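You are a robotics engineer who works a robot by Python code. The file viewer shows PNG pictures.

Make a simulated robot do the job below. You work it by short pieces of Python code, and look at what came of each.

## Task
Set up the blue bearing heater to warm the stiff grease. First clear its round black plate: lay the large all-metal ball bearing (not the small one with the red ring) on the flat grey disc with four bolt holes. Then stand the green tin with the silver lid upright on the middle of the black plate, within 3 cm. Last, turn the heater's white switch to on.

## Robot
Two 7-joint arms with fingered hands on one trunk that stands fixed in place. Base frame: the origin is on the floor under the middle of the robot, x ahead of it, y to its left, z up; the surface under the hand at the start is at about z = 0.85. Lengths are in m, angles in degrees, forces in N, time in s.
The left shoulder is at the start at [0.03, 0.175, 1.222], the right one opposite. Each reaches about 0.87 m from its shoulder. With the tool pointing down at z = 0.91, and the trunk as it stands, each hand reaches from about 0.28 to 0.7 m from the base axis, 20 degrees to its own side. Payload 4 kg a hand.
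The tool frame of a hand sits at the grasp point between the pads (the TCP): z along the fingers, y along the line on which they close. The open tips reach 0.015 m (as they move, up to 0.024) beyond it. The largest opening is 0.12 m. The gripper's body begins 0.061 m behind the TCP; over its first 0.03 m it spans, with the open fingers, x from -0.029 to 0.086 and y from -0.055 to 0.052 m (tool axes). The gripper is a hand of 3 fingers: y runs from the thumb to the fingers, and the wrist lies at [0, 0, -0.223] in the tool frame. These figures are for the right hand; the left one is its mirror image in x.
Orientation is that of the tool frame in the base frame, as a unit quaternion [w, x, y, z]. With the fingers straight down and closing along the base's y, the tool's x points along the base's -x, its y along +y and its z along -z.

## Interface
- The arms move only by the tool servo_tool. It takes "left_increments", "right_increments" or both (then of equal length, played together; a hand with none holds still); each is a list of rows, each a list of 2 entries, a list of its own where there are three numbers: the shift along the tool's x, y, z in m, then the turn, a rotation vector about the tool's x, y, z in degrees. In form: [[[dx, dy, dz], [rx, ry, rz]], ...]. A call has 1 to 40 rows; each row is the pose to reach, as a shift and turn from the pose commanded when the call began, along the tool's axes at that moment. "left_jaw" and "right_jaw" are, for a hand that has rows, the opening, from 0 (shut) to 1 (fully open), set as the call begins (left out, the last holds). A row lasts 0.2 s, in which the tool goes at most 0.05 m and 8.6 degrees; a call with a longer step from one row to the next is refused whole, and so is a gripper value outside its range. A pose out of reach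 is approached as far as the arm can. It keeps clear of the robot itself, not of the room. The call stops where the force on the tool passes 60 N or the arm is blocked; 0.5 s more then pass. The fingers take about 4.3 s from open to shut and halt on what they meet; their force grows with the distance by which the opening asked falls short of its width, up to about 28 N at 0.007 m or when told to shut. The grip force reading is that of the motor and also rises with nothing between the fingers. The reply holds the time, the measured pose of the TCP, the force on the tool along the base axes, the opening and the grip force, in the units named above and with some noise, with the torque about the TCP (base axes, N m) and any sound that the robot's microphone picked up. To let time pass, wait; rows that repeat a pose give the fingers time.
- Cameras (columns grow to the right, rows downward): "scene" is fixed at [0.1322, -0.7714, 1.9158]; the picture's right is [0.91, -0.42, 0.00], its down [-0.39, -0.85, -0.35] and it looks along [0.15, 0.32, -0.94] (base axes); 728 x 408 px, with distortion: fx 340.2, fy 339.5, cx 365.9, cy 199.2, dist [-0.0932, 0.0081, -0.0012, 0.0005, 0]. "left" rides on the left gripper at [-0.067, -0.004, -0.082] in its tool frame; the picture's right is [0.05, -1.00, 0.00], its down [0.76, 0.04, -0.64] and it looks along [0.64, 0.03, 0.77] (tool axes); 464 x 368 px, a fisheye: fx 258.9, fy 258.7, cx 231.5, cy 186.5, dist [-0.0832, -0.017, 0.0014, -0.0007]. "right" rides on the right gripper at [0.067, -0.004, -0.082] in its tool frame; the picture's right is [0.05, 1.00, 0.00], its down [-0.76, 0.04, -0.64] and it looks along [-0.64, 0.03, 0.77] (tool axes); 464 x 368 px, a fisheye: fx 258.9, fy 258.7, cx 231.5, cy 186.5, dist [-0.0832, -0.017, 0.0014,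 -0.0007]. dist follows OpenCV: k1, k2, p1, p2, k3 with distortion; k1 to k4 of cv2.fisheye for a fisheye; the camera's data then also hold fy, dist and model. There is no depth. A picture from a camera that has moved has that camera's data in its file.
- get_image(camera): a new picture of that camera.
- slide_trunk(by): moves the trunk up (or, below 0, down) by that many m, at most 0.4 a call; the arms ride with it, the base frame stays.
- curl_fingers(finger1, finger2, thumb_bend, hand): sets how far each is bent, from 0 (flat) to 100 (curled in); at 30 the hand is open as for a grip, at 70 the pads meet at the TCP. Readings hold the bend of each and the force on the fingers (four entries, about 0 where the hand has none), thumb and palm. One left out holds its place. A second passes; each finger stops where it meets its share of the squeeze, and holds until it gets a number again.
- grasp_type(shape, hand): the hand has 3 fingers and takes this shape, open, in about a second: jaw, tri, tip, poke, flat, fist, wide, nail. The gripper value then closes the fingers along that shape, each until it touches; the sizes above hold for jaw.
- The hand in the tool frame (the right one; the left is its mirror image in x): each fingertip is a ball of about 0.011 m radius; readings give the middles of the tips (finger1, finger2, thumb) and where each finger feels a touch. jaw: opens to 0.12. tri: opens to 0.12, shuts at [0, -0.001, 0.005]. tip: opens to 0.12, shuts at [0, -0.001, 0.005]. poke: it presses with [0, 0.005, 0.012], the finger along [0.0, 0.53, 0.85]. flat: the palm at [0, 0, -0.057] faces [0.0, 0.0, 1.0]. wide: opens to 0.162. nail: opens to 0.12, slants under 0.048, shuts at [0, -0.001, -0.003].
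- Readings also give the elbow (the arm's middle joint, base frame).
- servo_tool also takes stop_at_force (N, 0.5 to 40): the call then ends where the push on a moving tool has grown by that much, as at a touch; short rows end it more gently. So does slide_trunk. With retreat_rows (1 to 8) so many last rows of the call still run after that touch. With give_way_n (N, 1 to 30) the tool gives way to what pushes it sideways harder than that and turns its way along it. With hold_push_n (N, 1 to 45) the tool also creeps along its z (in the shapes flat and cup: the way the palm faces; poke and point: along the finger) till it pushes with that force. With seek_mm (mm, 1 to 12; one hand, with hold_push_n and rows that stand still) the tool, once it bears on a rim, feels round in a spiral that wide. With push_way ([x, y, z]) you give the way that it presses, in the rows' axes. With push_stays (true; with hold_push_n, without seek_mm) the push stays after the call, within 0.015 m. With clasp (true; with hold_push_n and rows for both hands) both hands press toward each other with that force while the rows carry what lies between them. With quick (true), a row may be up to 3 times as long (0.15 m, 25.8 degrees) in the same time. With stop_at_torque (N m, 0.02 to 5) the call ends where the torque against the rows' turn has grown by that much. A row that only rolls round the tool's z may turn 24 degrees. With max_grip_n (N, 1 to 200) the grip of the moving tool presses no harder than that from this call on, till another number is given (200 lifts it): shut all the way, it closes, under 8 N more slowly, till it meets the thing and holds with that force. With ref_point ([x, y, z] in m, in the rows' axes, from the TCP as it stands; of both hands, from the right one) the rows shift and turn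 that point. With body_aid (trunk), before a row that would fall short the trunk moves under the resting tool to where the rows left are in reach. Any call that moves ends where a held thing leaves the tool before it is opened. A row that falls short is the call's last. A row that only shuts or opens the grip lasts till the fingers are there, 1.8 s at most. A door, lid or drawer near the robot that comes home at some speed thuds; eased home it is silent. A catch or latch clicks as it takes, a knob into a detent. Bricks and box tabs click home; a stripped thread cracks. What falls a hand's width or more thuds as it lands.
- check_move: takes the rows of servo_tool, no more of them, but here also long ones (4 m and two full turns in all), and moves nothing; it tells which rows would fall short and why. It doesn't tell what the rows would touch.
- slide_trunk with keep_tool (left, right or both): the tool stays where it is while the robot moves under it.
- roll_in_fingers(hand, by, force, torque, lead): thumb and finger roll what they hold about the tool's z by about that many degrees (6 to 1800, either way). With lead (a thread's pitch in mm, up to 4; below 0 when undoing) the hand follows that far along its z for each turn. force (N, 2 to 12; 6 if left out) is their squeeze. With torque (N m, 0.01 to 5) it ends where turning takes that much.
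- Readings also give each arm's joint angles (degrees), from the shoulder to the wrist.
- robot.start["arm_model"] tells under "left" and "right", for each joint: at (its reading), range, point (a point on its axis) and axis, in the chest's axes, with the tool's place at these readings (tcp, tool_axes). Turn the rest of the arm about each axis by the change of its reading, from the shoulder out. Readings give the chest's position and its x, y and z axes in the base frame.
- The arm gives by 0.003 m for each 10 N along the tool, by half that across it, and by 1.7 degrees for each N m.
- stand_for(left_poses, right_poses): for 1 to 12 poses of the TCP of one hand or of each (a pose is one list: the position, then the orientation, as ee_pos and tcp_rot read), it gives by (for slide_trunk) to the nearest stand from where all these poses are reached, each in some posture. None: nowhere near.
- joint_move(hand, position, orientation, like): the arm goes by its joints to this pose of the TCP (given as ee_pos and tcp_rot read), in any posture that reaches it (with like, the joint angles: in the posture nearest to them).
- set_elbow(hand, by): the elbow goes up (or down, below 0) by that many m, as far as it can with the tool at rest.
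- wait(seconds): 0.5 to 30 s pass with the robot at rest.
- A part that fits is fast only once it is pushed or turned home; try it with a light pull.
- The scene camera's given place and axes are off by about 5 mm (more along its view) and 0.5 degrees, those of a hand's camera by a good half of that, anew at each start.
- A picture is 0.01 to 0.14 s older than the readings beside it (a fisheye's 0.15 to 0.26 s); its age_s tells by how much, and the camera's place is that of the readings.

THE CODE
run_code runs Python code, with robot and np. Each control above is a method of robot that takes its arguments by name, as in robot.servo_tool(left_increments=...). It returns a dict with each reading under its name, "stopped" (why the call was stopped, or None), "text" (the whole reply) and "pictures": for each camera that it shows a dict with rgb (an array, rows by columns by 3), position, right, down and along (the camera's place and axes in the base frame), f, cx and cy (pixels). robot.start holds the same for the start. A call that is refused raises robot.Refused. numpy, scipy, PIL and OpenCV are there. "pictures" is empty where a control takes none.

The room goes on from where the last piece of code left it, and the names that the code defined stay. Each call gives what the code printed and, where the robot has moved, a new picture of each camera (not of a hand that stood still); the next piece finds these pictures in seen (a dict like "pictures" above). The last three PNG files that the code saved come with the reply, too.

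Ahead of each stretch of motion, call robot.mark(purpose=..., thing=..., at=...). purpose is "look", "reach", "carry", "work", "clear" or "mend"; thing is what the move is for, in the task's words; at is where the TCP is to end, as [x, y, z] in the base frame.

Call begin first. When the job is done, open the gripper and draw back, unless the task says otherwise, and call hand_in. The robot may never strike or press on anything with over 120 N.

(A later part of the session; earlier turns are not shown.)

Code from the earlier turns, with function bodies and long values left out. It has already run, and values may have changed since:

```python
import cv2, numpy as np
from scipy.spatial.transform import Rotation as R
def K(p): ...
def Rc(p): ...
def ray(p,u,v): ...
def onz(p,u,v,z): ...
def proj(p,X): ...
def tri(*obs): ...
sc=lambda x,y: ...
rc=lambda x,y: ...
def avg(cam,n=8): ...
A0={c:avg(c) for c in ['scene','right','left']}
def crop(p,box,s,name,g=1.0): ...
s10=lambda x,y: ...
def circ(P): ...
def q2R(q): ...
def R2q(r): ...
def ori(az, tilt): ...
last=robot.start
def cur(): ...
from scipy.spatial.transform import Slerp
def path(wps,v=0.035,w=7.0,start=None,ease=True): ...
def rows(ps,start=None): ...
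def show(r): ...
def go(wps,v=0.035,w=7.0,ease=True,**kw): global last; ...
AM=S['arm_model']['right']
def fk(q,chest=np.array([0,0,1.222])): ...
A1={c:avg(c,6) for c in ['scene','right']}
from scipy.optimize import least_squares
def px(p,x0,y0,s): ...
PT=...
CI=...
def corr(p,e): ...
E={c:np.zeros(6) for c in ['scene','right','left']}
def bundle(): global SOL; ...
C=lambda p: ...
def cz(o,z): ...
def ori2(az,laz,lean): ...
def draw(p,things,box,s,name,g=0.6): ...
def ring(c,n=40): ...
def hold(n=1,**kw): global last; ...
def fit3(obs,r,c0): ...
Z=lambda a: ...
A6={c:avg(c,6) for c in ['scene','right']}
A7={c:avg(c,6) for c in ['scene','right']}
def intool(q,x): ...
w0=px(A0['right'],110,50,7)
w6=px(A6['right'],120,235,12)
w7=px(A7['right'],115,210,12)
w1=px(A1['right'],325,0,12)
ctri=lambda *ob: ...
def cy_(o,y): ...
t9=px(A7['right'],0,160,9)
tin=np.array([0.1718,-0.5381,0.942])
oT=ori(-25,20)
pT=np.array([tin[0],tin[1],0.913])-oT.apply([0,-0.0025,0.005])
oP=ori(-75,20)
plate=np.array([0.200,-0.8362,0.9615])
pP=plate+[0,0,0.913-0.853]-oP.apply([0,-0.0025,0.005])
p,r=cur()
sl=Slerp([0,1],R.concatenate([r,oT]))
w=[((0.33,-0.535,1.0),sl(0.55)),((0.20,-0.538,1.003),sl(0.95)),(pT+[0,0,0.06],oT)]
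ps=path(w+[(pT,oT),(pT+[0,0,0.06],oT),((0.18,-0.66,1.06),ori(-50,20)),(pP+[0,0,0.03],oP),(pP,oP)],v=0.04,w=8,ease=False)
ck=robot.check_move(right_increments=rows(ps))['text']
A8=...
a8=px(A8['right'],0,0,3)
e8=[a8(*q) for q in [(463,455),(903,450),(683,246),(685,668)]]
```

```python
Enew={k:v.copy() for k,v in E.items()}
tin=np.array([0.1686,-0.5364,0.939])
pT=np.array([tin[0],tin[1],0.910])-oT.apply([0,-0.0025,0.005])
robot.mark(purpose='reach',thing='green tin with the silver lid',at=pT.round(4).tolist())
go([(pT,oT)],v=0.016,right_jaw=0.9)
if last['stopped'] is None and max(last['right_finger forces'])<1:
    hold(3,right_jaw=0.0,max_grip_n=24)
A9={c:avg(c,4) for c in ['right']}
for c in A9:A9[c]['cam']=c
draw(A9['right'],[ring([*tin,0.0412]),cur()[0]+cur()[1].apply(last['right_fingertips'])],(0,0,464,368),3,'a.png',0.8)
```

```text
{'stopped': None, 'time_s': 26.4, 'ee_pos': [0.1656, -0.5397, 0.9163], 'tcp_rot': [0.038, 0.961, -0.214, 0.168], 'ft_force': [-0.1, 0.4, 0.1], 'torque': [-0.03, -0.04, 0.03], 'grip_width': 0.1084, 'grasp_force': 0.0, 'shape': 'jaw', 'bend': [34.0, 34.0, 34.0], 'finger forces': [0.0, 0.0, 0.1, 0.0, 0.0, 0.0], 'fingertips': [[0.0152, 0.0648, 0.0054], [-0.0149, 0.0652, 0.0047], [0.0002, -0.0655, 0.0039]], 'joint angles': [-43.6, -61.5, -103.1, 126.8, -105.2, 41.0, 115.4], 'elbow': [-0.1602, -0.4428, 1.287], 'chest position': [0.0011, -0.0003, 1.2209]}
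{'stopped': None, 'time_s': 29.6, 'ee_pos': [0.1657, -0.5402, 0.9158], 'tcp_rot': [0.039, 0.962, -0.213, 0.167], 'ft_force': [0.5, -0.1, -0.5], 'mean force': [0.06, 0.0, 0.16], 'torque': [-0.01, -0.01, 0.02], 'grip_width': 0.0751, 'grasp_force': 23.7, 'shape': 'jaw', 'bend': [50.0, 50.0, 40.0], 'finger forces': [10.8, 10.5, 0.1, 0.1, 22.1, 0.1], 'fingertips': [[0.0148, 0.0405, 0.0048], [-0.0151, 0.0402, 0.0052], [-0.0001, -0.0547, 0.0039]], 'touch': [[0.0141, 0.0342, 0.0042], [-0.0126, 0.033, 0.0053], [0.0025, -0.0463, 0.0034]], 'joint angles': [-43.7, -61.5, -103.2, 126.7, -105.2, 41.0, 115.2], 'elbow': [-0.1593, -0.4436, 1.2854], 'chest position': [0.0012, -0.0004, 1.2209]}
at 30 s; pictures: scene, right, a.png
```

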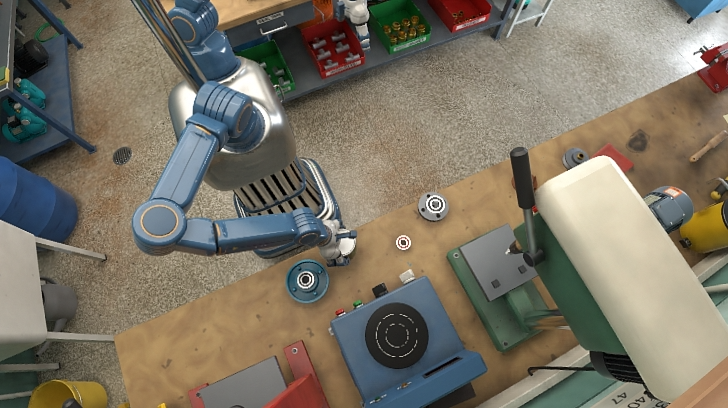

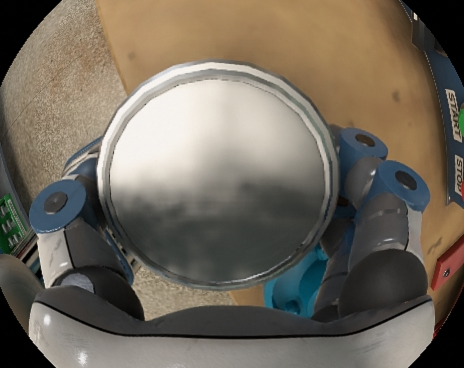

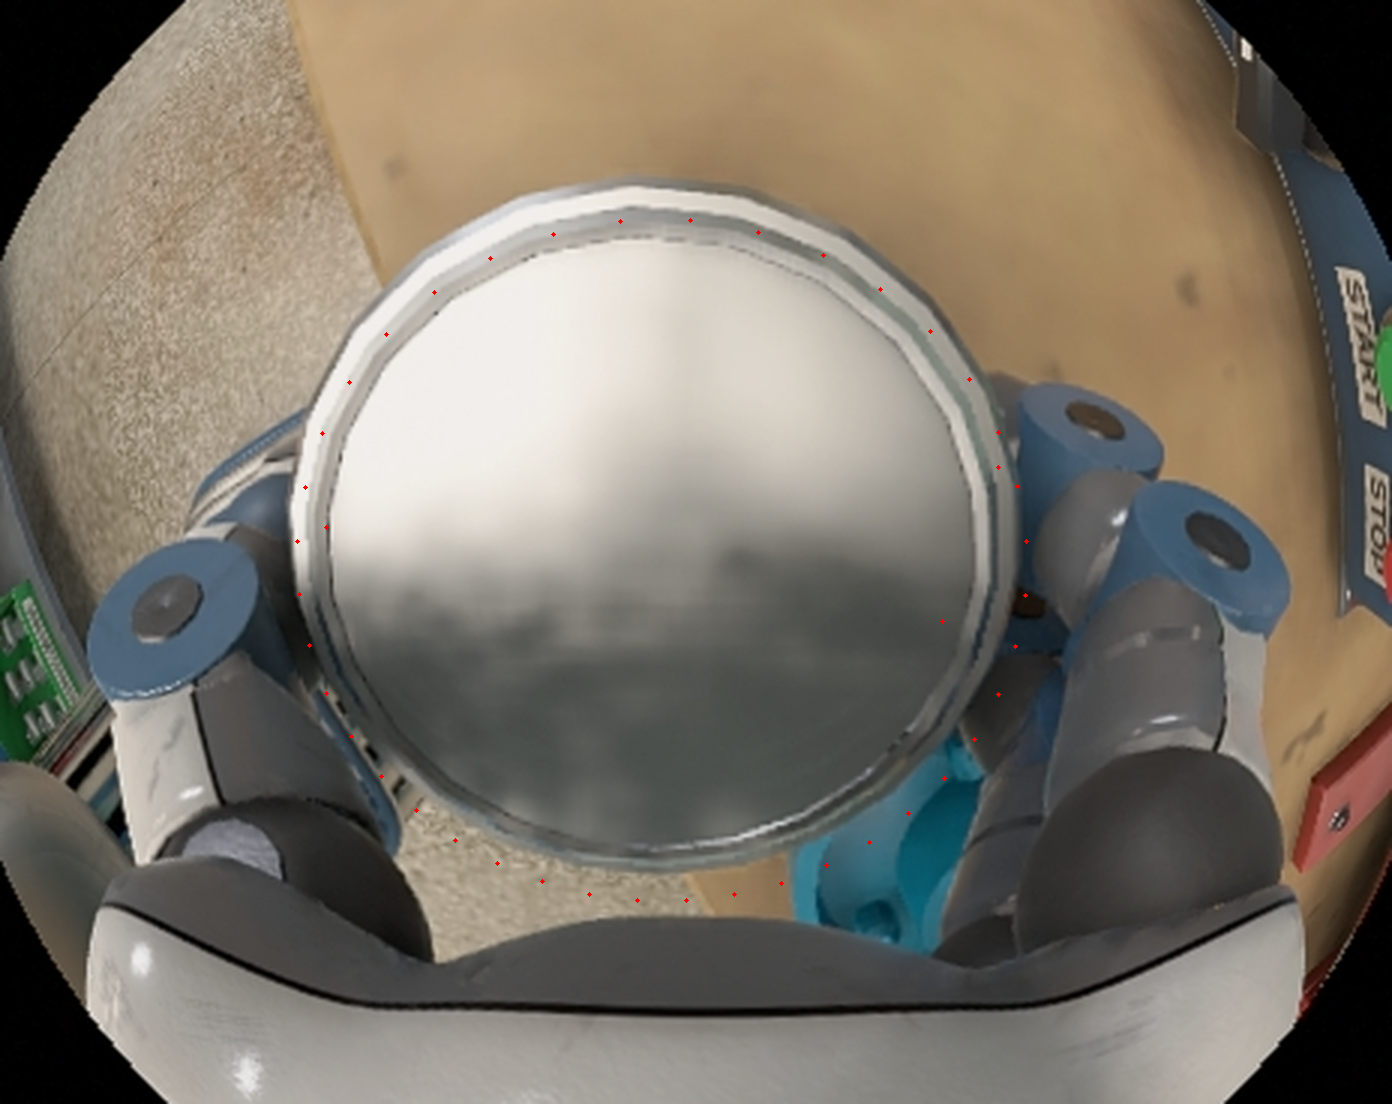

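```python
p,r=cur();tT=r.inv().apply(np.array([0.1705,-0.5368,0.852])-p)
oP=Z(-50)*r;pP=plate-oP.apply(tT);print(pP)
robot.mark(purpose='carry',thing='green tin with the silver lid',at=pP.round(4).tolist())
w=[(p+[0,-0.002,0.04],r),((0.17,-0.575,1.035),Z(-10)*r),((0.182,-0.69,1.068),Z(-30)*r),(pP+[0,0,0.022],oP)]
go(w,v=0.027)
A10={c:avg(c,6) for c in ['scene','right']}
for c in A10:A10[c]['cam']=c
b=cur()[0]+cur()[1].apply(tT)
draw(A10['right'],[ring([*plate,0.085]),ring([*plate,0.055]),ring([b[0],b[1],b[2]+0.088,0.0412])],(0,0,464,368),3,'a.png',0.8)
draw(A10['scene'],[],(340,270,460,390),8,'b.png',0.9)
```

```text
[ 0.19431007 -0.83470846  1.0253    ]
{'stopped': None, 'time_s': 34.0, 'ee_pos': [0.1952, -0.8358, 1.0471], 'tcp_rot': [0.103, 0.783, -0.598, 0.135], 'ft_force': [-0.3, 0.3, -5.5], 'torque': [0.04, 0.03, -0.01], 'grip_width': 0.0749, 'grasp_force': 23.9, 'shape': 'jaw', 'bend': [50.0, 50.0, 40.0], 'finger forces': [11.0, 11.1, 0.0, 0.0, 22.0, 0.0], 'fingertips': [[0.0148, 0.0405, 0.0048], [-0.0151, 0.0402, 0.0052], [-0.0001, -0.0547, 0.0039]], 'touch': [[0.0139, 0.0341, 0.0038], [-0.0121, 0.0334, 0.0066], [0.0015, -0.0475, 0.0046]], 'joint angles': [-78.4, -58.4, -104.1, 52.6, -78.2, 65.5, 116.6], 'elbow': [0.0047, -0.5049, 1.2811], 'chest position': [0.0006, -0.0006, 1.2234]}
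at 34 s; pictures: scene, right, a.png, b.png
```

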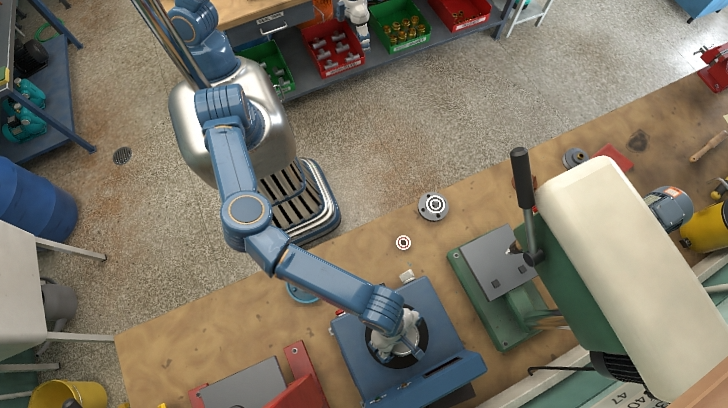

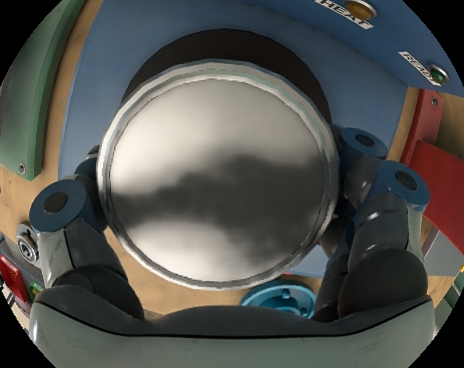

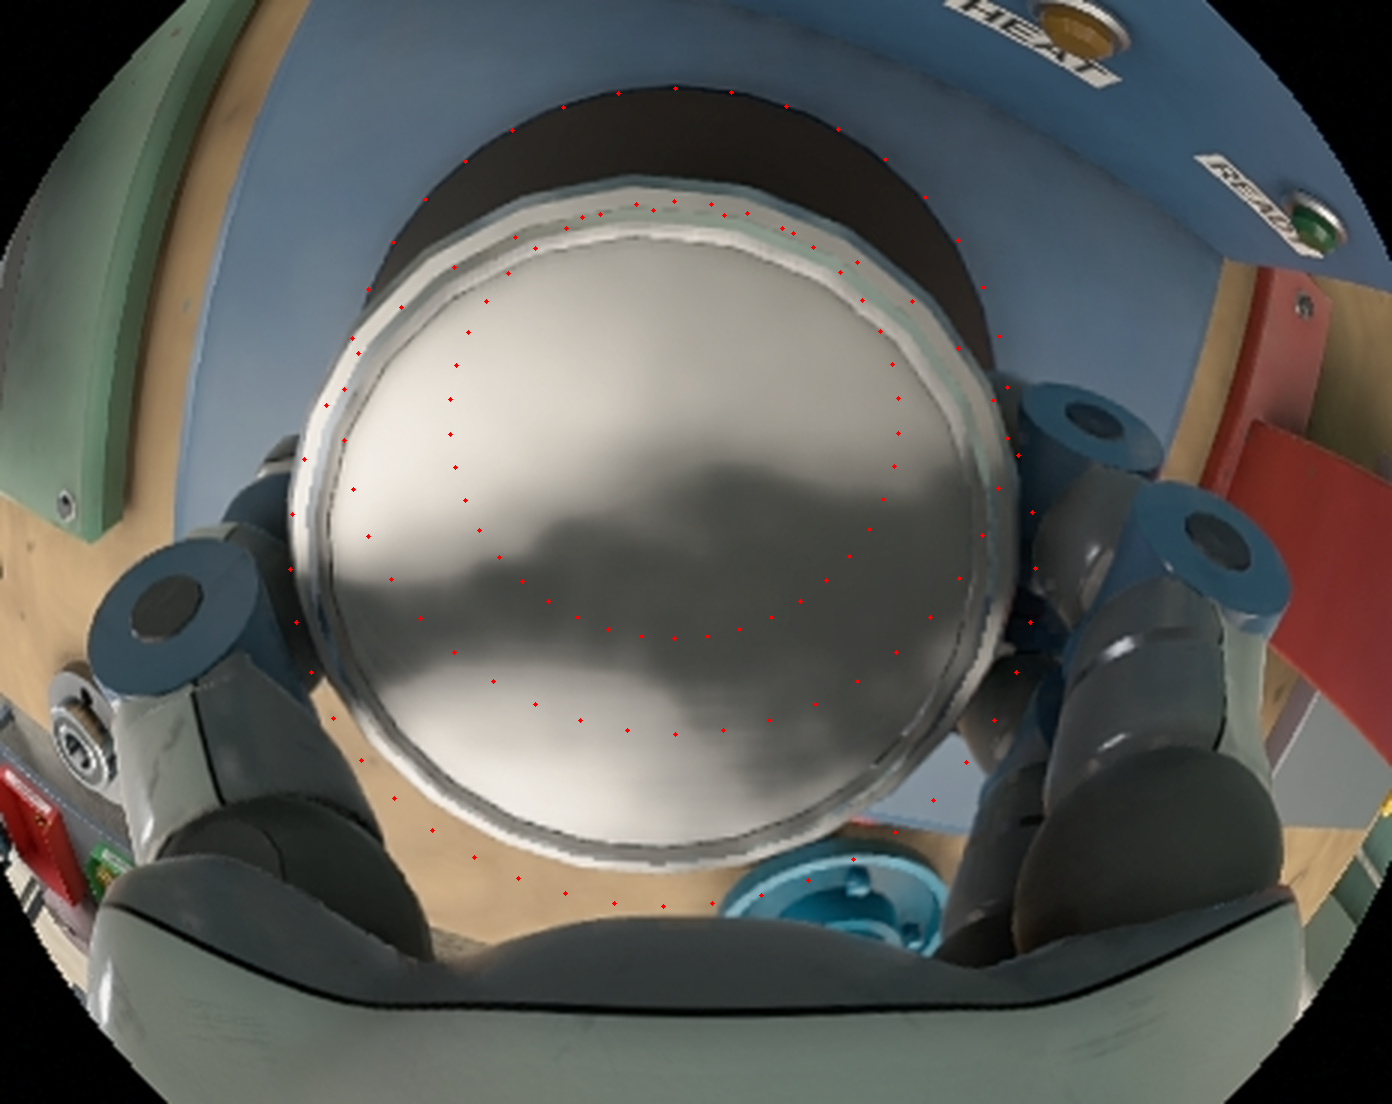

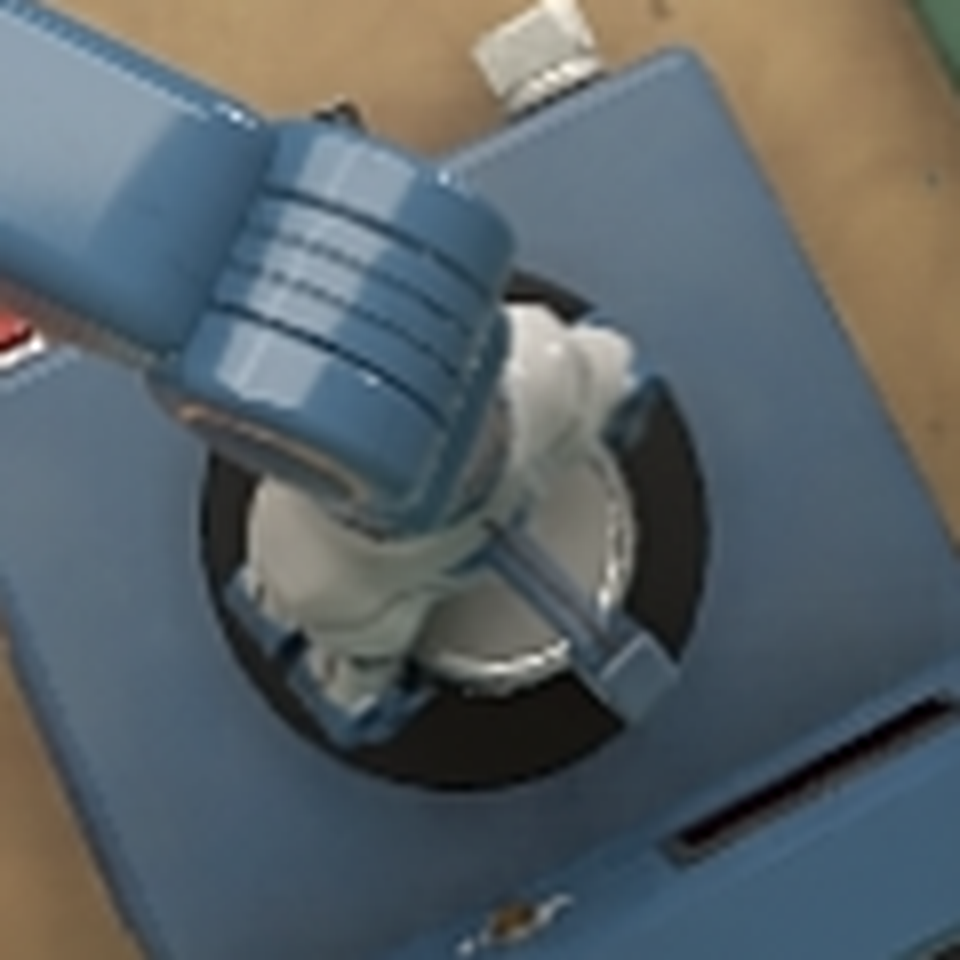

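```python
go([(pP+[0,0.001,-0.006],oP)],v=0.004,stop_at_force=5)
```

```text
{'stopped': "stopped in row 9 (right hand): the force on the tool changed by as much as was asked; the commanded pose now lies on the row's line, as far along as the tool got", 'time_s': 36.5, 'ee_pos': [0.1936, -0.8327, 1.0239], 'tcp_rot': [0.104, 0.783, -0.599, 0.135], 'ft_force': [-0.5, -0.2, -3.5], 'torque': [-0.01, 0.1, 0.02], 'grip_width': 0.0748, 'grasp_force': 24.2, 'shape': 'jaw', 'bend': [50.0, 50.0, 40.0], 'finger forces': [11.5, 11.7, 0.0, 0.1, 22.3, 0.0], 'fingertips': [[0.0158, 0.0408, 0.0048], [-0.0151, 0.0402, 0.0052], [-0.0001, -0.0547, 0.0039]], 'touch': [[0.014, 0.0336, 0.0045], [-0.0118, 0.0329, 0.0057], [0.002, -0.0471, 0.0036]], 'joint angles': [-77.9, -59.9, -105.2, 54.2, -79.3, 63.3, 117.9], 'elbow': [0.0065, -0.5049, 1.2725], 'chest position': [0.0004, -0.0003, 1.2234]}
at 36 s; pictures: scene, right
```

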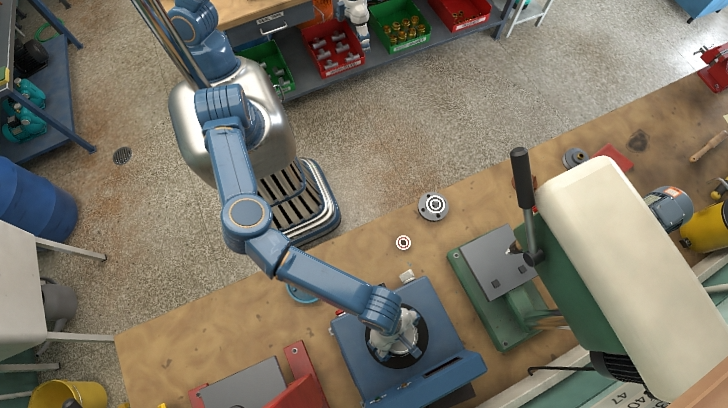

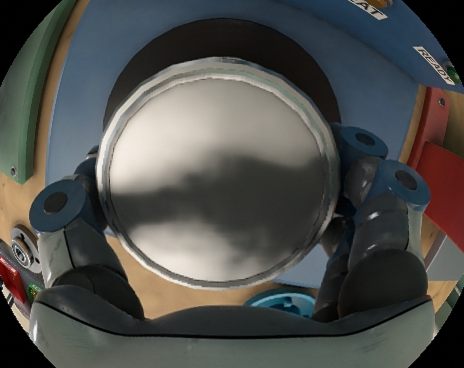

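```python
p,r=cur()
pU=p+[-0.010,0.040,0.055]
robot.mark(purpose='clear',thing='green tin with the silver lid',at=pU.round(4).tolist())
hold(1,right_jaw=0.92)
if last['right_grip_width']>0.10 and max(last['right_finger forces'])<1:
    go([(pU,r)],v=0.022)
A11={c:avg(c,6) for c in ['scene','right']}
for c in A11:A11[c]['cam']=c
Eold={'scene':np.r_[np.array([2.1,-.3,1.8])/1e3,np.radians([-.31,.54,.45])],'right':np.r_[np.array([.2,3,2.5])/1e3,np.radians([-.3,0,-.2])],'left':Enew['left']}
E={k:0.6*Eold[k]+0.4*Enew[k] for k in Enew}
draw(A11['right'],[ring([0.2,-0.836,0.96,0.055]),ring([0.2,-0.836,1.048,0.0412])],(0,0,464,368),3,'a.png',0.8)
Y=lambda a:R.from_euler('y',a,degrees=True)
ax=np.array([0.3045,-0.70,0.899])
def kp(a,beta=22,y=-0.692,off=0.005): return np.array([ax[0],y,ax[2]])+Y(a).apply([0,0,off]),Y(a)*ori(-90,90-beta)
p,r=cur();pk,ok=kp(45);sl=Slerp([0,1],R.concatenate([r,ok]))
w=[((0.25,-0.68,1.04),sl(0.4)),((0.31,-0.635,0.96),sl(0.88)),(pk-ok.apply([0,0,0.055])+[0,0,0.01],ok)]
ps=path(w+[kp(a) for a in range(45,-56,-10)],v=0.04,w=8,ease=False);print(len(ps))
print(robot.check_move(right_increments=rows(ps))['text'])
```

```text
{'stopped': None, 'time_s': 38.0, 'ee_pos': [0.1953, -0.8333, 1.0242], 'tcp_rot': [0.106, 0.78, -0.602, 0.135], 'ft_force': [1.1, -0.1, 0.4], 'mean force': [0.14, 0.23, -0.44], 'torque': [-0.05, 0.01, 0.0], 'grip_width': 0.1149, 'grasp_force': 0.1, 'shape': 'jaw', 'bend': [34.0, 33.0, 30.0], 'finger forces': [0.1, 0.1, 0.0, 0.1, 1.6, 0.1], 'fingertips': [[0.0148, 0.0644, 0.0049], [-0.0148, 0.0651, 0.0049], [0.0006, -0.0719, 0.0032]], 'touch': [None, None, [0.0005, -0.0426, -0.0252]], 'joint angles': [-78.1, -59.9, -105.4, 54.2, -79.4, 63.2, 118.6], 'elbow': [0.0021, -0.5077, 1.2735], 'chest position': [0.0011, -0.0005, 1.224]}
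24
right hand would fall short: row 12, 13, 14, 15, 16, 17, 18, 19, 20, 21, 22, 23, 24 (row 12: joint 2, 5, 7 at its end (1 is at the shoulder); short by 0.001 m and 8.0 degrees; another posture of the arm reaches the last pose; with body_aid the robot looks for a place from which the rows are in reach)
right fingertips at the last pose, as now bent (base frame): [[0.252, -0.701, 0.855], [0.274, -0.69, 0.839], [0.341, -0.693, 0.96]]
at 38 s; pictures: scene, right, a.png
```

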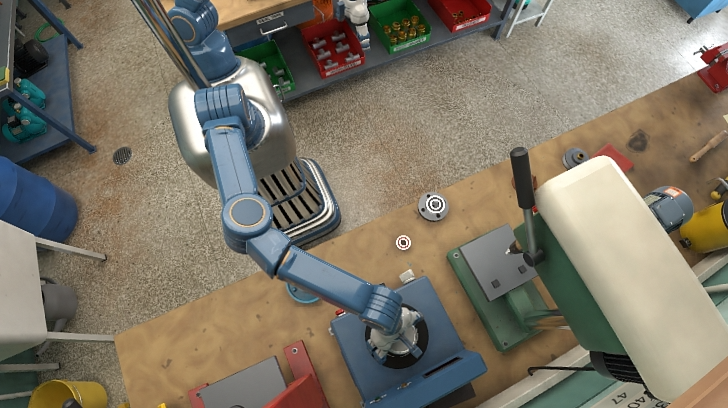

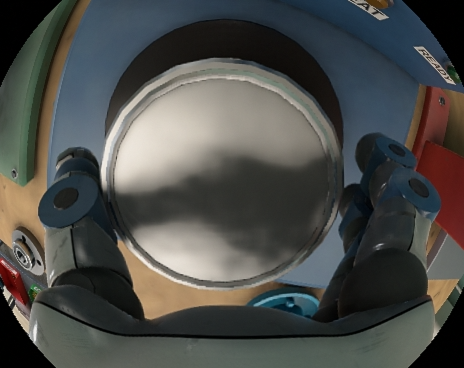

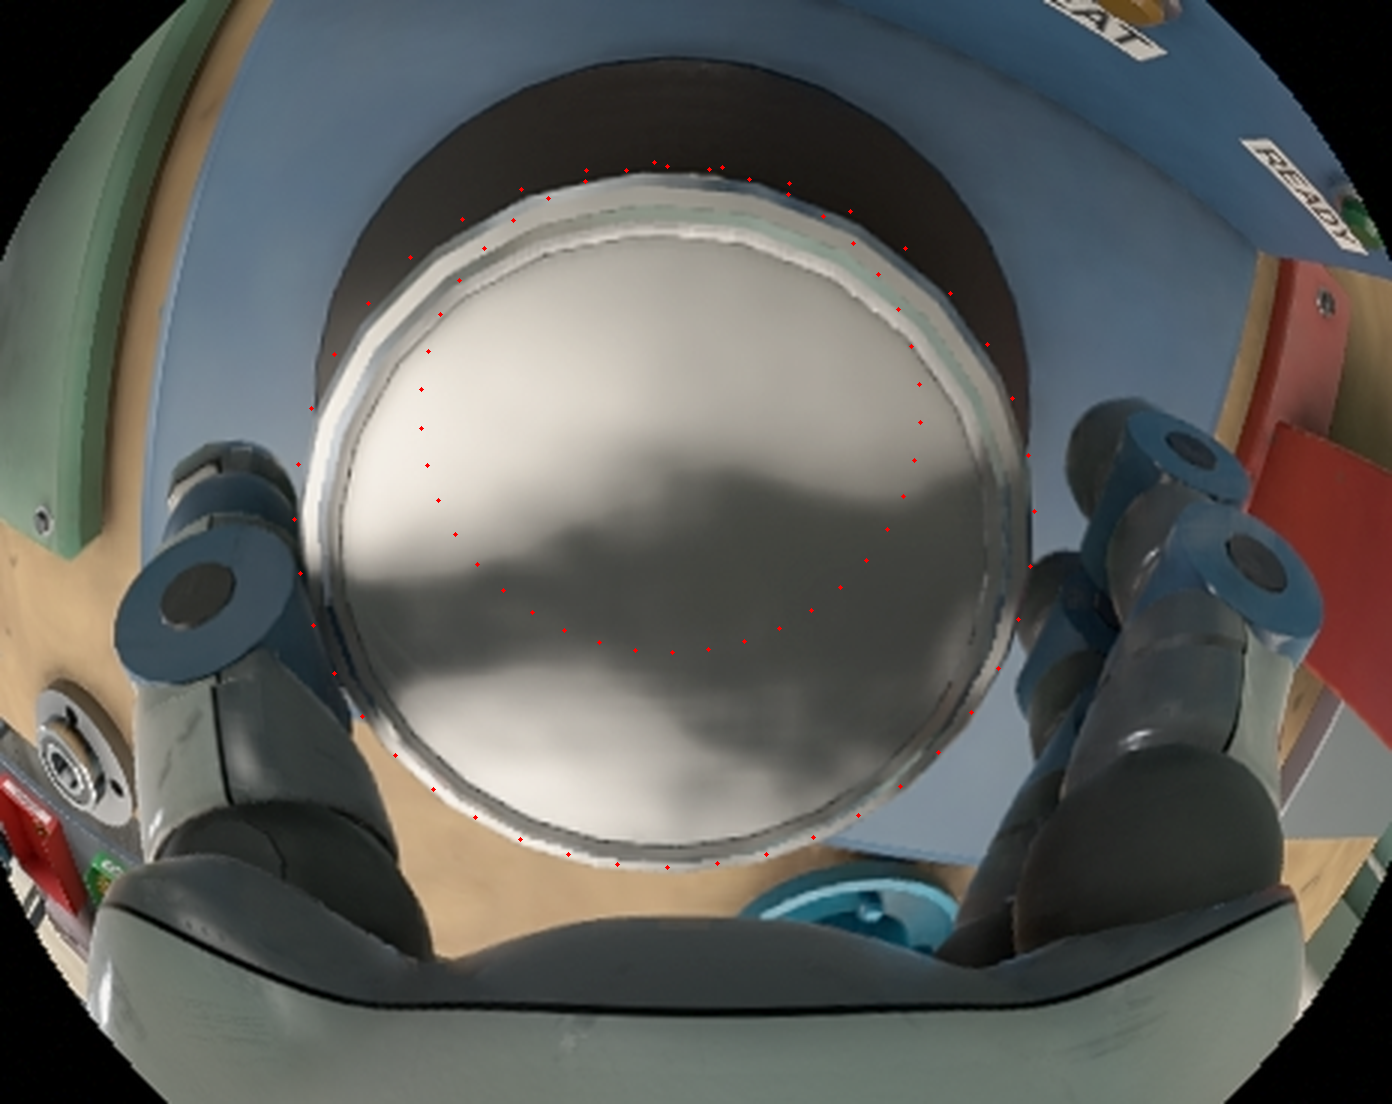

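```python
RG=np.array(AM['range'])
def swivel(pts):
    s,e,w=pts[1],pts[3],pts[5];u=(w-s)/np.linalg.norm(w-s);up=np.array([0,0,1.])-u*u[2];up/=np.linalg.norm(up);sd=np.cross(u,up)
    return np.degrees(np.arctan2((e-s)@sd,(e-s)@up))
def ik(p,r,q0,sw,h=1.222):
    def f(q):
        P,Rr,pts=fk(q,np.array([0,0,h]));return np.r_[(P-p)*100,(Rr.inv()*r).as_rotvec()*20,((swivel(pts)-sw+180)%360-180)*0.05]
    s=least_squares(f,q0,method='lm');return s.x,fk(s.x,np.array([0,0,h]))[2][3],s.cost
q0=np.array(last['right_joint angles']);print(swivel(fk(q0)[2]))
np.set_printoptions(suppress=True,linewidth=160)
for h in [1.222,1.10]:
  for sw in [30,60,90,120,150]:
    q=q0.copy();q[5]=-40;q[4]=-30;q[6]=60
    for a in [45,0,-50]:
        q,e,c=ik(*kp(a),q,sw,h);print(h,sw,a,q.round(),e.round(2),'OK' if np.all((q>RG[:,0])&(q<RG[:,1])) and c<1e-4 else 'x')
```

```text
68.00357000199575
1.222 30 45 [-121.  -67. -164.   83.   49.  -85.   16.] [ 0.2  -0.46  1.22] x
1.222 30 0 [-113.  -59. -161.   97.   33.  -76.   63.] [ 0.16 -0.48  1.26] x
1.222 30 -50 [-103.  -62. -160.  102.    4.  -80.  118.] [ 0.11 -0.5   1.24] x
1.222 60 45 [-104.  -76. -136.   83.   27.  -98.   -1.] [ 0.13 -0.49  1.16] OK
1.222 60 0 [ -93.  -71. -132.   97.   17.  -86.   42.] [ 0.07 -0.51  1.19] OK
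1.222 60 -50 [ -83.  -75. -133.  102.   -9.  -78.   93.] [ 0.02 -0.51  1.17] OK
1.222 90 45 [ -93.  -92. -111.   83.    1. -103.  -21.] [ 0.08 -0.48  1.08] x
1.222 90 0 [ -82.  -90. -109.   97.   -1.  -89.   19.] [ 0.02 -0.48  1.1 ] x
1.222 90 -50 [ -71.  -94. -111.  102.  -21.  -72.   69.] [-0.05 -0.47  1.08] x
1.222 120 45 [ -90. -111.  -89.   83.  -25.  -99.  -41.] [ 0.07 -0.43  1.  ] x
1.222 120 0 [ -78. -111.  -89.   97.  -19.  -85.   -4.] [ 0.   -0.43  1.  ] x
1.222 120 -50 [ -66. -116.  -92.  102.  -30.  -61.   46.] [-0.06 -0.4   0.99] x
1.222 150 45 [ -96. -130.  -62.   83.  -48.  -86.  -58.] [ 0.09 -0.35  0.95] x
1.222 150 0 [ -84. -132.  -65.   97.  -34.  -74.  -25.] [ 0.03 -0.34  0.93] x
1.222 150 -50 [ -71. -138.  -70.  102.  -33.  -49.   20.] [-0.02 -0.31  0.92] x
1.1 30 45 [-120.  -49. -159.   97.   54.  -86.   10.] [ 0.18 -0.46  1.2 ] x
1.1 30 0 [-109.  -41. -154.  109.   40.  -73.   56.] [ 0.13 -0.46  1.24] x
1.1 30 -50 [ -98.  -43. -152.  116.   11.  -75.  113.] [ 0.08 -0.48  1.22] x
1.1 60 45 [ -99.  -62. -126.   97.   34. -103.   -7.] [ 0.11 -0.5   1.13] OK
1.1 60 0 [ -87.  -57. -120.  109.   28.  -88.   35.] [ 0.04 -0.5   1.15] OK
1.1 60 -50 [ -76.  -60. -120.  116.    2.  -78.   86.] [-0.01 -0.5   1.14] OK
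1.1 90 45 [ -90.  -82. -102.   97.    8. -111.  -29.] [ 0.06 -0.5   1.03] OK
1.1 90 0 [-79. -80. -98. 109.  10. -96.  11.] [-0.   -0.5   1.04] OK
1.1 90 -50 [ -67.  -83. -100.  116.   -7.  -77.   59.] [-0.07 -0.49  1.02] OK
1.1 120 45 [ -89. -103.  -81.   97.  -20. -108.  -54.] [ 0.06 -0.46  0.92] x
1.1 120 0 [ -79. -103.  -79.  109.   -9.  -96.  -14.] [ 0.   -0.46  0.92] x
1.1 120 -50 [ -67. -108.  -82.  116.  -14.  -73.   33.] [-0.06 -0.43  0.9 ] x
1.1 150 45 [ -98. -123.  -57.   97.  -43.  -96.  -74.] [ 0.1  -0.38  0.85] x
1.1 150 0 [ -89. -125.  -57.  109.  -26.  -89.  -38.] [ 0.05 -0.38  0.84] x
1.1 150 -50 [ -76. -131.  -60.  116.  -19.  -65.    6.] [-0.   -0.35  0.82] x
at 38 s; pictures: none, as the robot has not moved
```

```python
p,r=cur()
pU=p+r.apply([0,-0.004,-0.062])+[-0.003,0.012,0]
q1,_,_=ik(pU,r,q0,66)
pk,ok=kp(45);pPre=pk-ok.apply([0,0,0.05])+[0,0,0.055]
q2,_,_=ik(pPre,ok,np.array([-104,-76,-136,83,27,-98,-1.]),63)
print(pU,q1.round(),pPre,q2.round())
tips=np.array([[0.015,0.065,0.005],[-0.015,0.065,0.005],[0,-0.066,0.003],[0.086,0,-0.07]])
for s in np.linspace(0,1,11):
    P,Rr,pts=fk(q1+(q2-q1)*s);print(round(s,1),P.round(3),Rr.apply([0,0,1]).round(2),(P+Rr.apply(tips)).round(3).tolist(),pts[3].round(2))
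w=[(p+r.apply([0,-0.004,-0.02]),r),(pU,r)]+[fk(q1+(q2-q1)*s)[:2] for s in np.linspace(0,1,11)[1:]]
ps=path(w+[kp(a) for a in range(45,-56,-10)],v=0.04,w=8,ease=False);print(len(ps))
print(robot.check_move(right_increments=rows(ps))['text'])
```

```text
[ 0.19102679 -0.79996391  1.08253653] [ -71.  -52. -100.   67.  -77.   66.  125.] [ 0.32127988 -0.64564081  0.97077988] [-104.  -69. -130.   97.   32. -108.   -1.]
0.0 [ 0.191 -0.8    1.083] [ 0.08 -0.33 -0.94] [[0.132, -0.832, 1.083], [0.125, -0.804, 1.073], [0.255, -0.784, 1.08], [0.206, -0.855, 1.177]] [-0.03 -0.49  1.32]
0.1 [ 0.293 -0.781  1.068] [ 0.4  -0.31 -0.86] [[0.247, -0.828, 1.057], [0.236, -0.804, 1.043], [0.35, -0.748, 1.079], [0.298, -0.829, 1.168]] [-0.01 -0.5   1.31]
0.2 [ 0.379 -0.758  1.073] [ 0.65 -0.29 -0.7 ] [[0.345, -0.814, 1.057], [0.334, -0.793, 1.038], [0.425, -0.715, 1.093], [0.366, -0.797, 1.176]] [ 0.   -0.5   1.29]
0.3 [ 0.442 -0.741  1.088] [ 0.81 -0.31 -0.5 ] [[0.416, -0.801, 1.072], [0.408, -0.784, 1.049], [0.48, -0.692, 1.112], [0.408, -0.769, 1.19]] [ 0.02 -0.5   1.28]
0.4 [ 0.481 -0.735  1.101] [ 0.86 -0.39 -0.31] [[0.455, -0.795, 1.088], [0.452, -0.781, 1.062], [0.516, -0.684, 1.125], [0.429, -0.748, 1.198]] [ 0.03 -0.51  1.27]
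0.5 [ 0.496 -0.737  1.102] [ 0.83 -0.53 -0.18] [[0.463, -0.794, 1.093], [0.464, -0.783, 1.065], [0.536, -0.689, 1.124], [0.434, -0.732, 1.194]] [ 0.05 -0.51  1.26]
0.6 [ 0.49  -0.741  1.087] [ 0.7  -0.7  -0.13] [[0.446, -0.792, 1.083], [0.449, -0.783, 1.054], [0.538, -0.7, 1.103], [0.432, -0.716, 1.178]] [ 0.06 -0.51  1.25]
0.7 [ 0.465 -0.739  1.056] [ 0.52 -0.84 -0.16] [[0.412, -0.779, 1.062], [0.413, -0.773, 1.032], [0.523, -0.708, 1.064], [0.427, -0.698, 1.152]] [ 0.08 -0.51  1.24]
0.8 [ 0.426 -0.723  1.019] [ 0.28 -0.93 -0.23] [[0.368, -0.751, 1.038], [0.363, -0.745, 1.009], [0.489, -0.706, 1.012], [0.42, -0.674, 1.118]] [ 0.1  -0.5   1.23]
0.9 [ 0.375 -0.692  0.987] [ 0.   -0.96 -0.28] [[0.322, -0.708, 1.024], [0.31, -0.7, 0.997], [0.436, -0.687, 0.96], [0.41, -0.646, 1.082]] [ 0.12 -0.5   1.22]
1.0 [ 0.321 -0.646  0.971] [-0.26 -0.93 -0.26] [[0.284, -0.656, 1.025], [0.264, -0.645, 1.006], [0.367, -0.648, 0.923], [0.396, -0.613, 1.046]] [ 0.13 -0.49  1.21]
39
every row is in reach
right fingertips at the last pose, as now bent (base frame): [[0.252, -0.701, 0.855], [0.274, -0.69, 0.839], [0.341, -0.693, 0.96]]
at 38 s; pictures: scene
```

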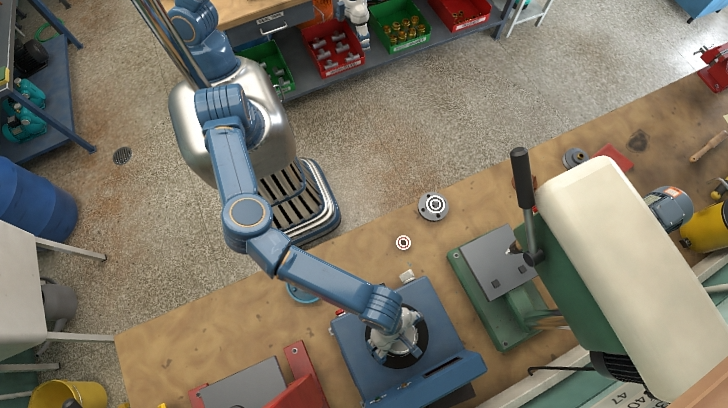

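```python
p,r=cur()
pU=p+r.apply([0,-0.004,-0.06])+[-0.003,0.016,0]
robot.mark(purpose='clear',thing='green tin with the silver lid',at=pU.round(4).tolist())
go([(p+r.apply([0,-0.0035,-0.015]),r),(pU,r)],v=0.02)
A12={c:avg(c,6) for c in ['scene','right']}
for c in A12:A12[c]['cam']=c
draw(A12['right'],[ring([0.2,-0.836,0.96,0.055]),ring([0.2,-0.836,1.048,0.0412])],(0,0,464,368),3,'a.png',0.8)
p,r=cur()
pk,ok=kp(45);pPre=pk-ok.apply([0,0,0.055])+[0,0,0.022]
def bez(P,s): 
    P=[np.array(a,float) for a in P]
    while len(P)>1:P=[a*(1-s)+b*s for a,b in zip(P,P[1:])]
    return P[0]
CP=[p,(0.22,-0.70,1.09),(0.315,-0.61,1.04),pPre]
sl=Slerp([0,1],R.concatenate([r,ok]))
def wp(yaw): return [(bez(CP,s),Z(yaw*np.sin(np.pi*s**1.1))*sl(s)) for s in np.linspace(0,1,13)[1:]]
for yaw in [0,20,35,50,60,70,80]:
    ps=path(wp(yaw),v=0.03,w=7);n=len(ps)
    ps=ps+[kp(a) for a in [45,30,15,0,-15,-30,-45,-55]]
    print(yaw,n,robot.check_move(right_increments=rows(ps[:40]))['text'].split('\n')[0])
```

```text
{'stopped': None, 'time_s': 39.7, 'ee_pos': [0.1884, -0.796, 1.0788], 'tcp_rot': [0.106, 0.78, -0.602, 0.136], 'ft_force': [0.4, -1.5, 0.2], 'torque': [-0.02, -0.03, 0.04], 'grip_width': 0.1121, 'grasp_force': 0.0, 'shape': 'jaw', 'bend': [33.0, 33.0, 33.0], 'finger forces': [0.0, 0.0, 0.0, 0.1, 0.0, 0.1], 'fingertips': [[0.015, 0.0664, 0.0046], [-0.0148, 0.0651, 0.0049], [-0.0006, -0.0677, 0.0043]], 'joint angles': [-69.4, -51.4, -101.3, 68.8, -76.2, 64.3, 125.3], 'elbow': [-0.0323, -0.4894, 1.3244], 'chest position': [0.0009, -0.0006, 1.224]}
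0 12 right hand would fall short: row 14, 15, 16, 17, 18, 19, 20 (row 14: joint 2, 5, 7 at its end (1 is at the shoulder); short by 0.003 m and 12.0 degrees; another posture of the arm reaches the last pose; with body_aid the robot looks for a place from which the rows are in reach)
20 13 right hand would fall short: row 15, 16, 17, 18, 19, 20, 21 (row 15: joint 2, 5, 7 at its end (1 is at the shoulder); short by 0.002 m and 13.0 degrees; another posture of the arm reaches the last pose; with body_aid the robot looks for a place from which the rows are in reach)
35 16 right hand would fall short: row 18, 19, 20, 21, 22, 23, 24 (row 18: joint 2, 5, 7 at its end (1 is at the shoulder); short by 0.002 m and 13.0 degrees; another posture of the arm reaches the last pose; with body_aid the robot looks for a place from which the rows are in reach)
50 20 right hand would fall short: row 22, 23, 24, 25, 26, 27, 28 (row 22: joint 2, 5, 7 at its end (1 is at the shoulder); short by 0.001 m and 13.0 degrees; another posture of the arm reaches the last pose; with body_aid the robot looks for a place from which the rows are in reach)
60 22 right hand would fall short: row 15, 16, 17, 24, 25, 26, 27, 28, 29, 30 (row 15: joint 5 at its end (1 is at the shoulder); short by 0.011 m and 6.0 degrees; another posture of the arm reaches the last pose; with body_aid the robot looks for a place from which the rows are in reach)
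70 25 every row is in reach
80 28 every row is in reach
at 40 s; pictures: scene, right, a.png
```

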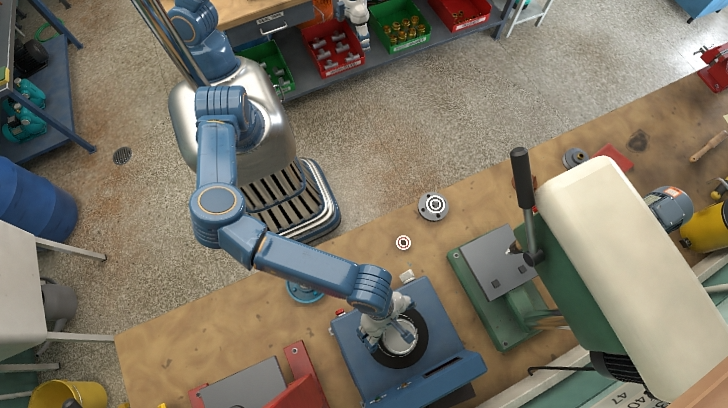

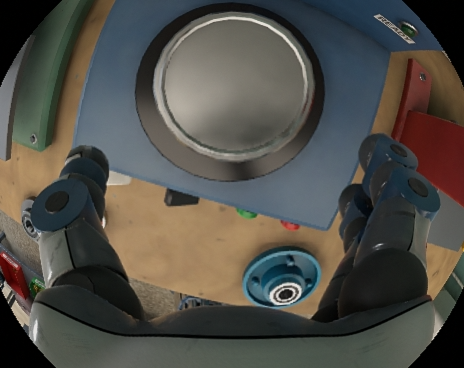

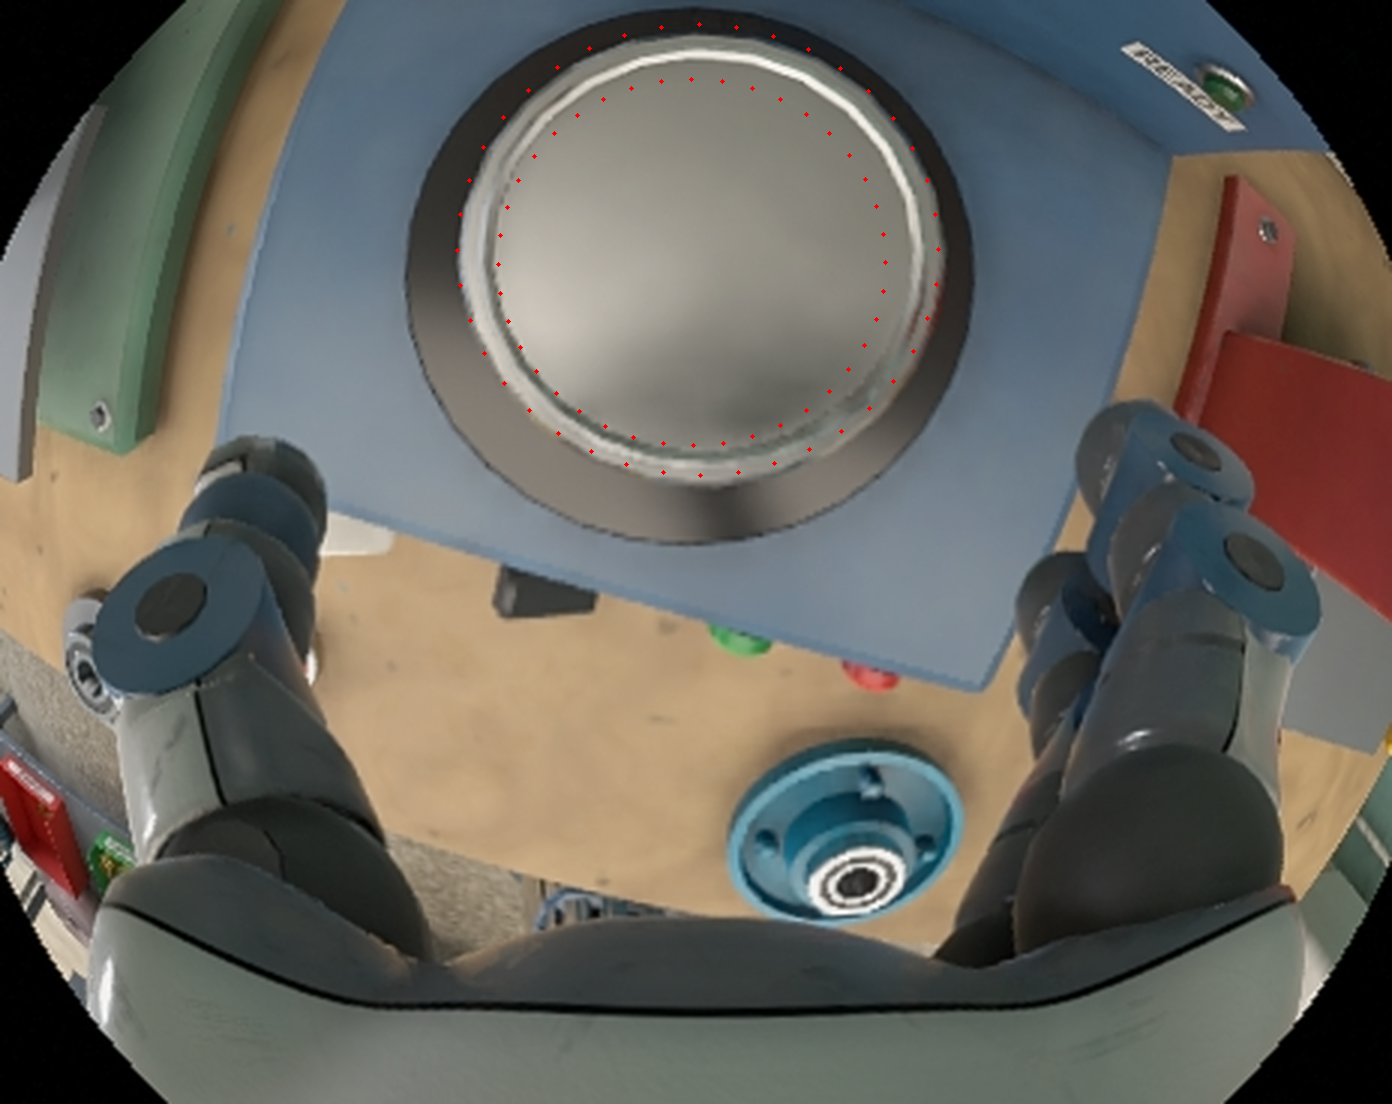

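```python
q1=np.array(last['right_joint angles']);p,r=cur()
q1,_,_=ik(p,r,q1,swivel(fk(q1)[2]))
q2,_,_=ik(pPre,ok,np.array([-104,-76,-136,83,27,-98,-1.]),58);print(q1.round(),q2.round(),swivel(fk(q1)[2]))
def jpath(dsw,N=13):
    out=[];q=q1.copy()
    for s in np.linspace(0,1,N)[1:]:
        ql=q1+(q2-q1)*s;sw=66+(58-66)*s-dsw*np.sin(np.pi*s)
        def f(q):
            P,Rr,pts=fk(q);return np.r_[(P-bez(CP,s))*300,(swivel(pts)-sw)*0.3,(q[4]-ql[4])*0.2,(q[5]-ql[5])*0.3,(q[6]-ql[6])*0.02,(Rr.inv()*sl(s)).as_rotvec()[2]*10]
        q=least_squares(f,q,method='lm').x;out.append(q)
    return out
CAND={}
for dsw in [-10,0,10,20,30]:
    qs=jpath(dsw);w=[fk(q)[:2] for q in qs[:-1]]+[(pPre,ok)];CAND[dsw]=(qs,w)
    ps=path(w,v=0.03,w=7.5);n=len(ps)
    tot=sum(np.degrees((a[1].inv()*b[1]).magnitude()) for a,b in zip([(p,r)]+w,w))
    ps=ps+[kp(a) for a in [45,30,15,0,-15,-30,-45,-55]]
    print(dsw,n,round(tot),np.min(qs,0).round(),robot.check_move(right_increments=rows(ps[:40]))['text'].split('\n')[0])
for q,(P,Rr) in zip(*CAND[10]):print(q.round(),P.round(3),Rr.apply([0,0,1]).round(2))
```

```text
[ -70.  -51. -101.   69.  -76.   64.  125.] [-108.  -71. -137.   94.   35. -106.    4.] 64.01727174134841
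-10 23 156 [-108.  -71. -137.   80.  -67. -106.    1.] every row is in reach
0 22 147 [-108.  -71. -137.   80.  -67. -106.    4.] every row is in reach
10 21 138 [-108.  -71. -137.   80.  -67. -106.    4.] every row is in reach
20 20 129 [-108.  -71. -137.   80.  -67. -106.    4.] every row is in reach
30 19 122 [-108.  -71. -138.   80.  -67. -106.    4.] every row is in reach
[-59. -51. -97.  80. -67.  50. 119.] [ 0.198 -0.772  1.08 ] [ 0.32 -0.32 -0.89]
[-51. -50. -97.  89. -58.  36. 110.] [ 0.209 -0.749  1.079] [ 0.49 -0.33 -0.81]
[-47. -50. -99.  97. -49.  22.  97.] [ 0.222 -0.727  1.076] [ 0.62 -0.34 -0.7 ]
[ -45.  -50. -101.  105.  -39.    8.   82.] [ 0.236 -0.706  1.07 ] [ 0.71 -0.39 -0.59]
[ -45.  -51. -104.  112.  -30.   -7.   65.] [ 0.25  -0.687  1.062] [ 0.74 -0.45 -0.5 ]
[ -48.  -51. -108.  118.  -21.  -21.   48.] [ 0.265 -0.671  1.051] [ 0.72 -0.53 -0.45]
[ -54.  -51. -112.  123.  -12.  -35.   34.] [ 0.278 -0.657  1.038] [ 0.67 -0.61 -0.42]
[ -62.  -51. -116.  125.   -2.  -49.   23.] [ 0.291 -0.646  1.023] [ 0.57 -0.7  -0.43]
[ -72.  -52. -121.  125.    7.  -63.   15.] [ 0.303 -0.639  1.005] [ 0.45 -0.78 -0.44]
[ -83.  -55. -126.  122.   16.  -77.   11.] [ 0.312 -0.635  0.985] [ 0.28 -0.85 -0.44]
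[ -95.  -61. -132.  113.   25.  -91.    8.] [ 0.319 -0.636  0.963] [ 0.05 -0.92 -0.39]
[-108.  -71. -137.   94.   35. -106.    4.] [ 0.323 -0.641  0.939] [-0.26 -0.93 -0.26]
at 40 s; pictures: scene
```

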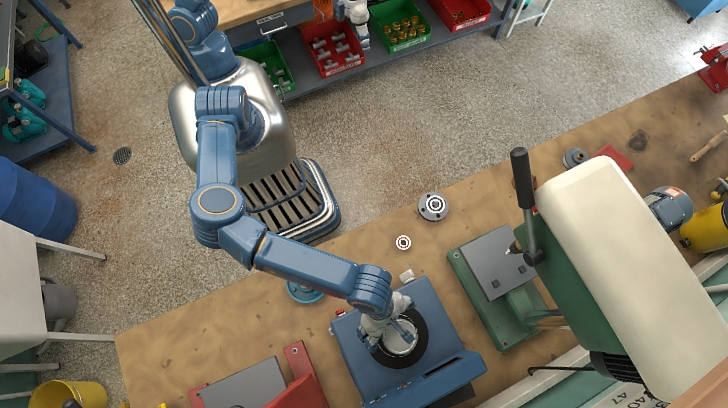

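```python
w=CAND[10][1];ps=path(w,v=0.03,w=7.5)
pts=np.array([P+Rr.apply(t) for P,Rr in ps for t in [(0.015,0.066,0.005),(-0.015,0.066,0.005),(0,-0.068,0.003),(0.015,0.05,0.005),(-0.015,0.05,0.005),(0,-0.05,0.003),(0.086,0,-0.061),(0.086,0,-0.1)]])
dt=np.hypot(np.maximum(np.linalg.norm(pts[:,:2]-[0.199,-0.834],axis=1)-0.0415,0),np.maximum(pts[:,2]-1.05,0)).min()
dh=np.hypot(np.maximum(pts[:,1]+0.69,0),np.maximum(pts[:,2]-0.96,0)).min()
print(dt,dh,pts.max(0),pts.min(0))
if dt>0.02 and dh>0.025 and pts[:,0].max()<0.43:
    robot.mark(purpose='reach',thing="heater's white switch",at=pk.round(4).tolist())
    go(w,v=0.03,w=7.5,right_jaw=0.3)
    A13={c:avg(c,6) for c in ['scene','right']}
    for c in A13:A13[c]['cam']=c
    def vring(y,r,n=40): a=np.linspace(0,2*np.pi,n,endpoint=False);return np.c_[ax[0]+r*np.cos(a),np.full(n,y),ax[2]+r*np.sin(a)]
    def bar(a,y,L=0.025,t=0.006): return np.array([ax[0],y,ax[2]])+Y(a).apply([[sx*t,0,z] for sx in(-1,1) for z in np.linspace(-L,L,11)])
    draw(A13['right'],[vring(-0.7265,0.024),bar(45,-0.692),cur()[0]+cur()[1].apply(last['right_fingertips'])],(0,0,464,368),3,'a.png',0.9)
```

```text
0.017535289673790998 0.04335615391020571 [ 0.40547614 -0.56730143  1.20479548] [ 0.12311865 -0.84986595  0.89022639]
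at 40 s; pictures: none, as the robot has not moved
```

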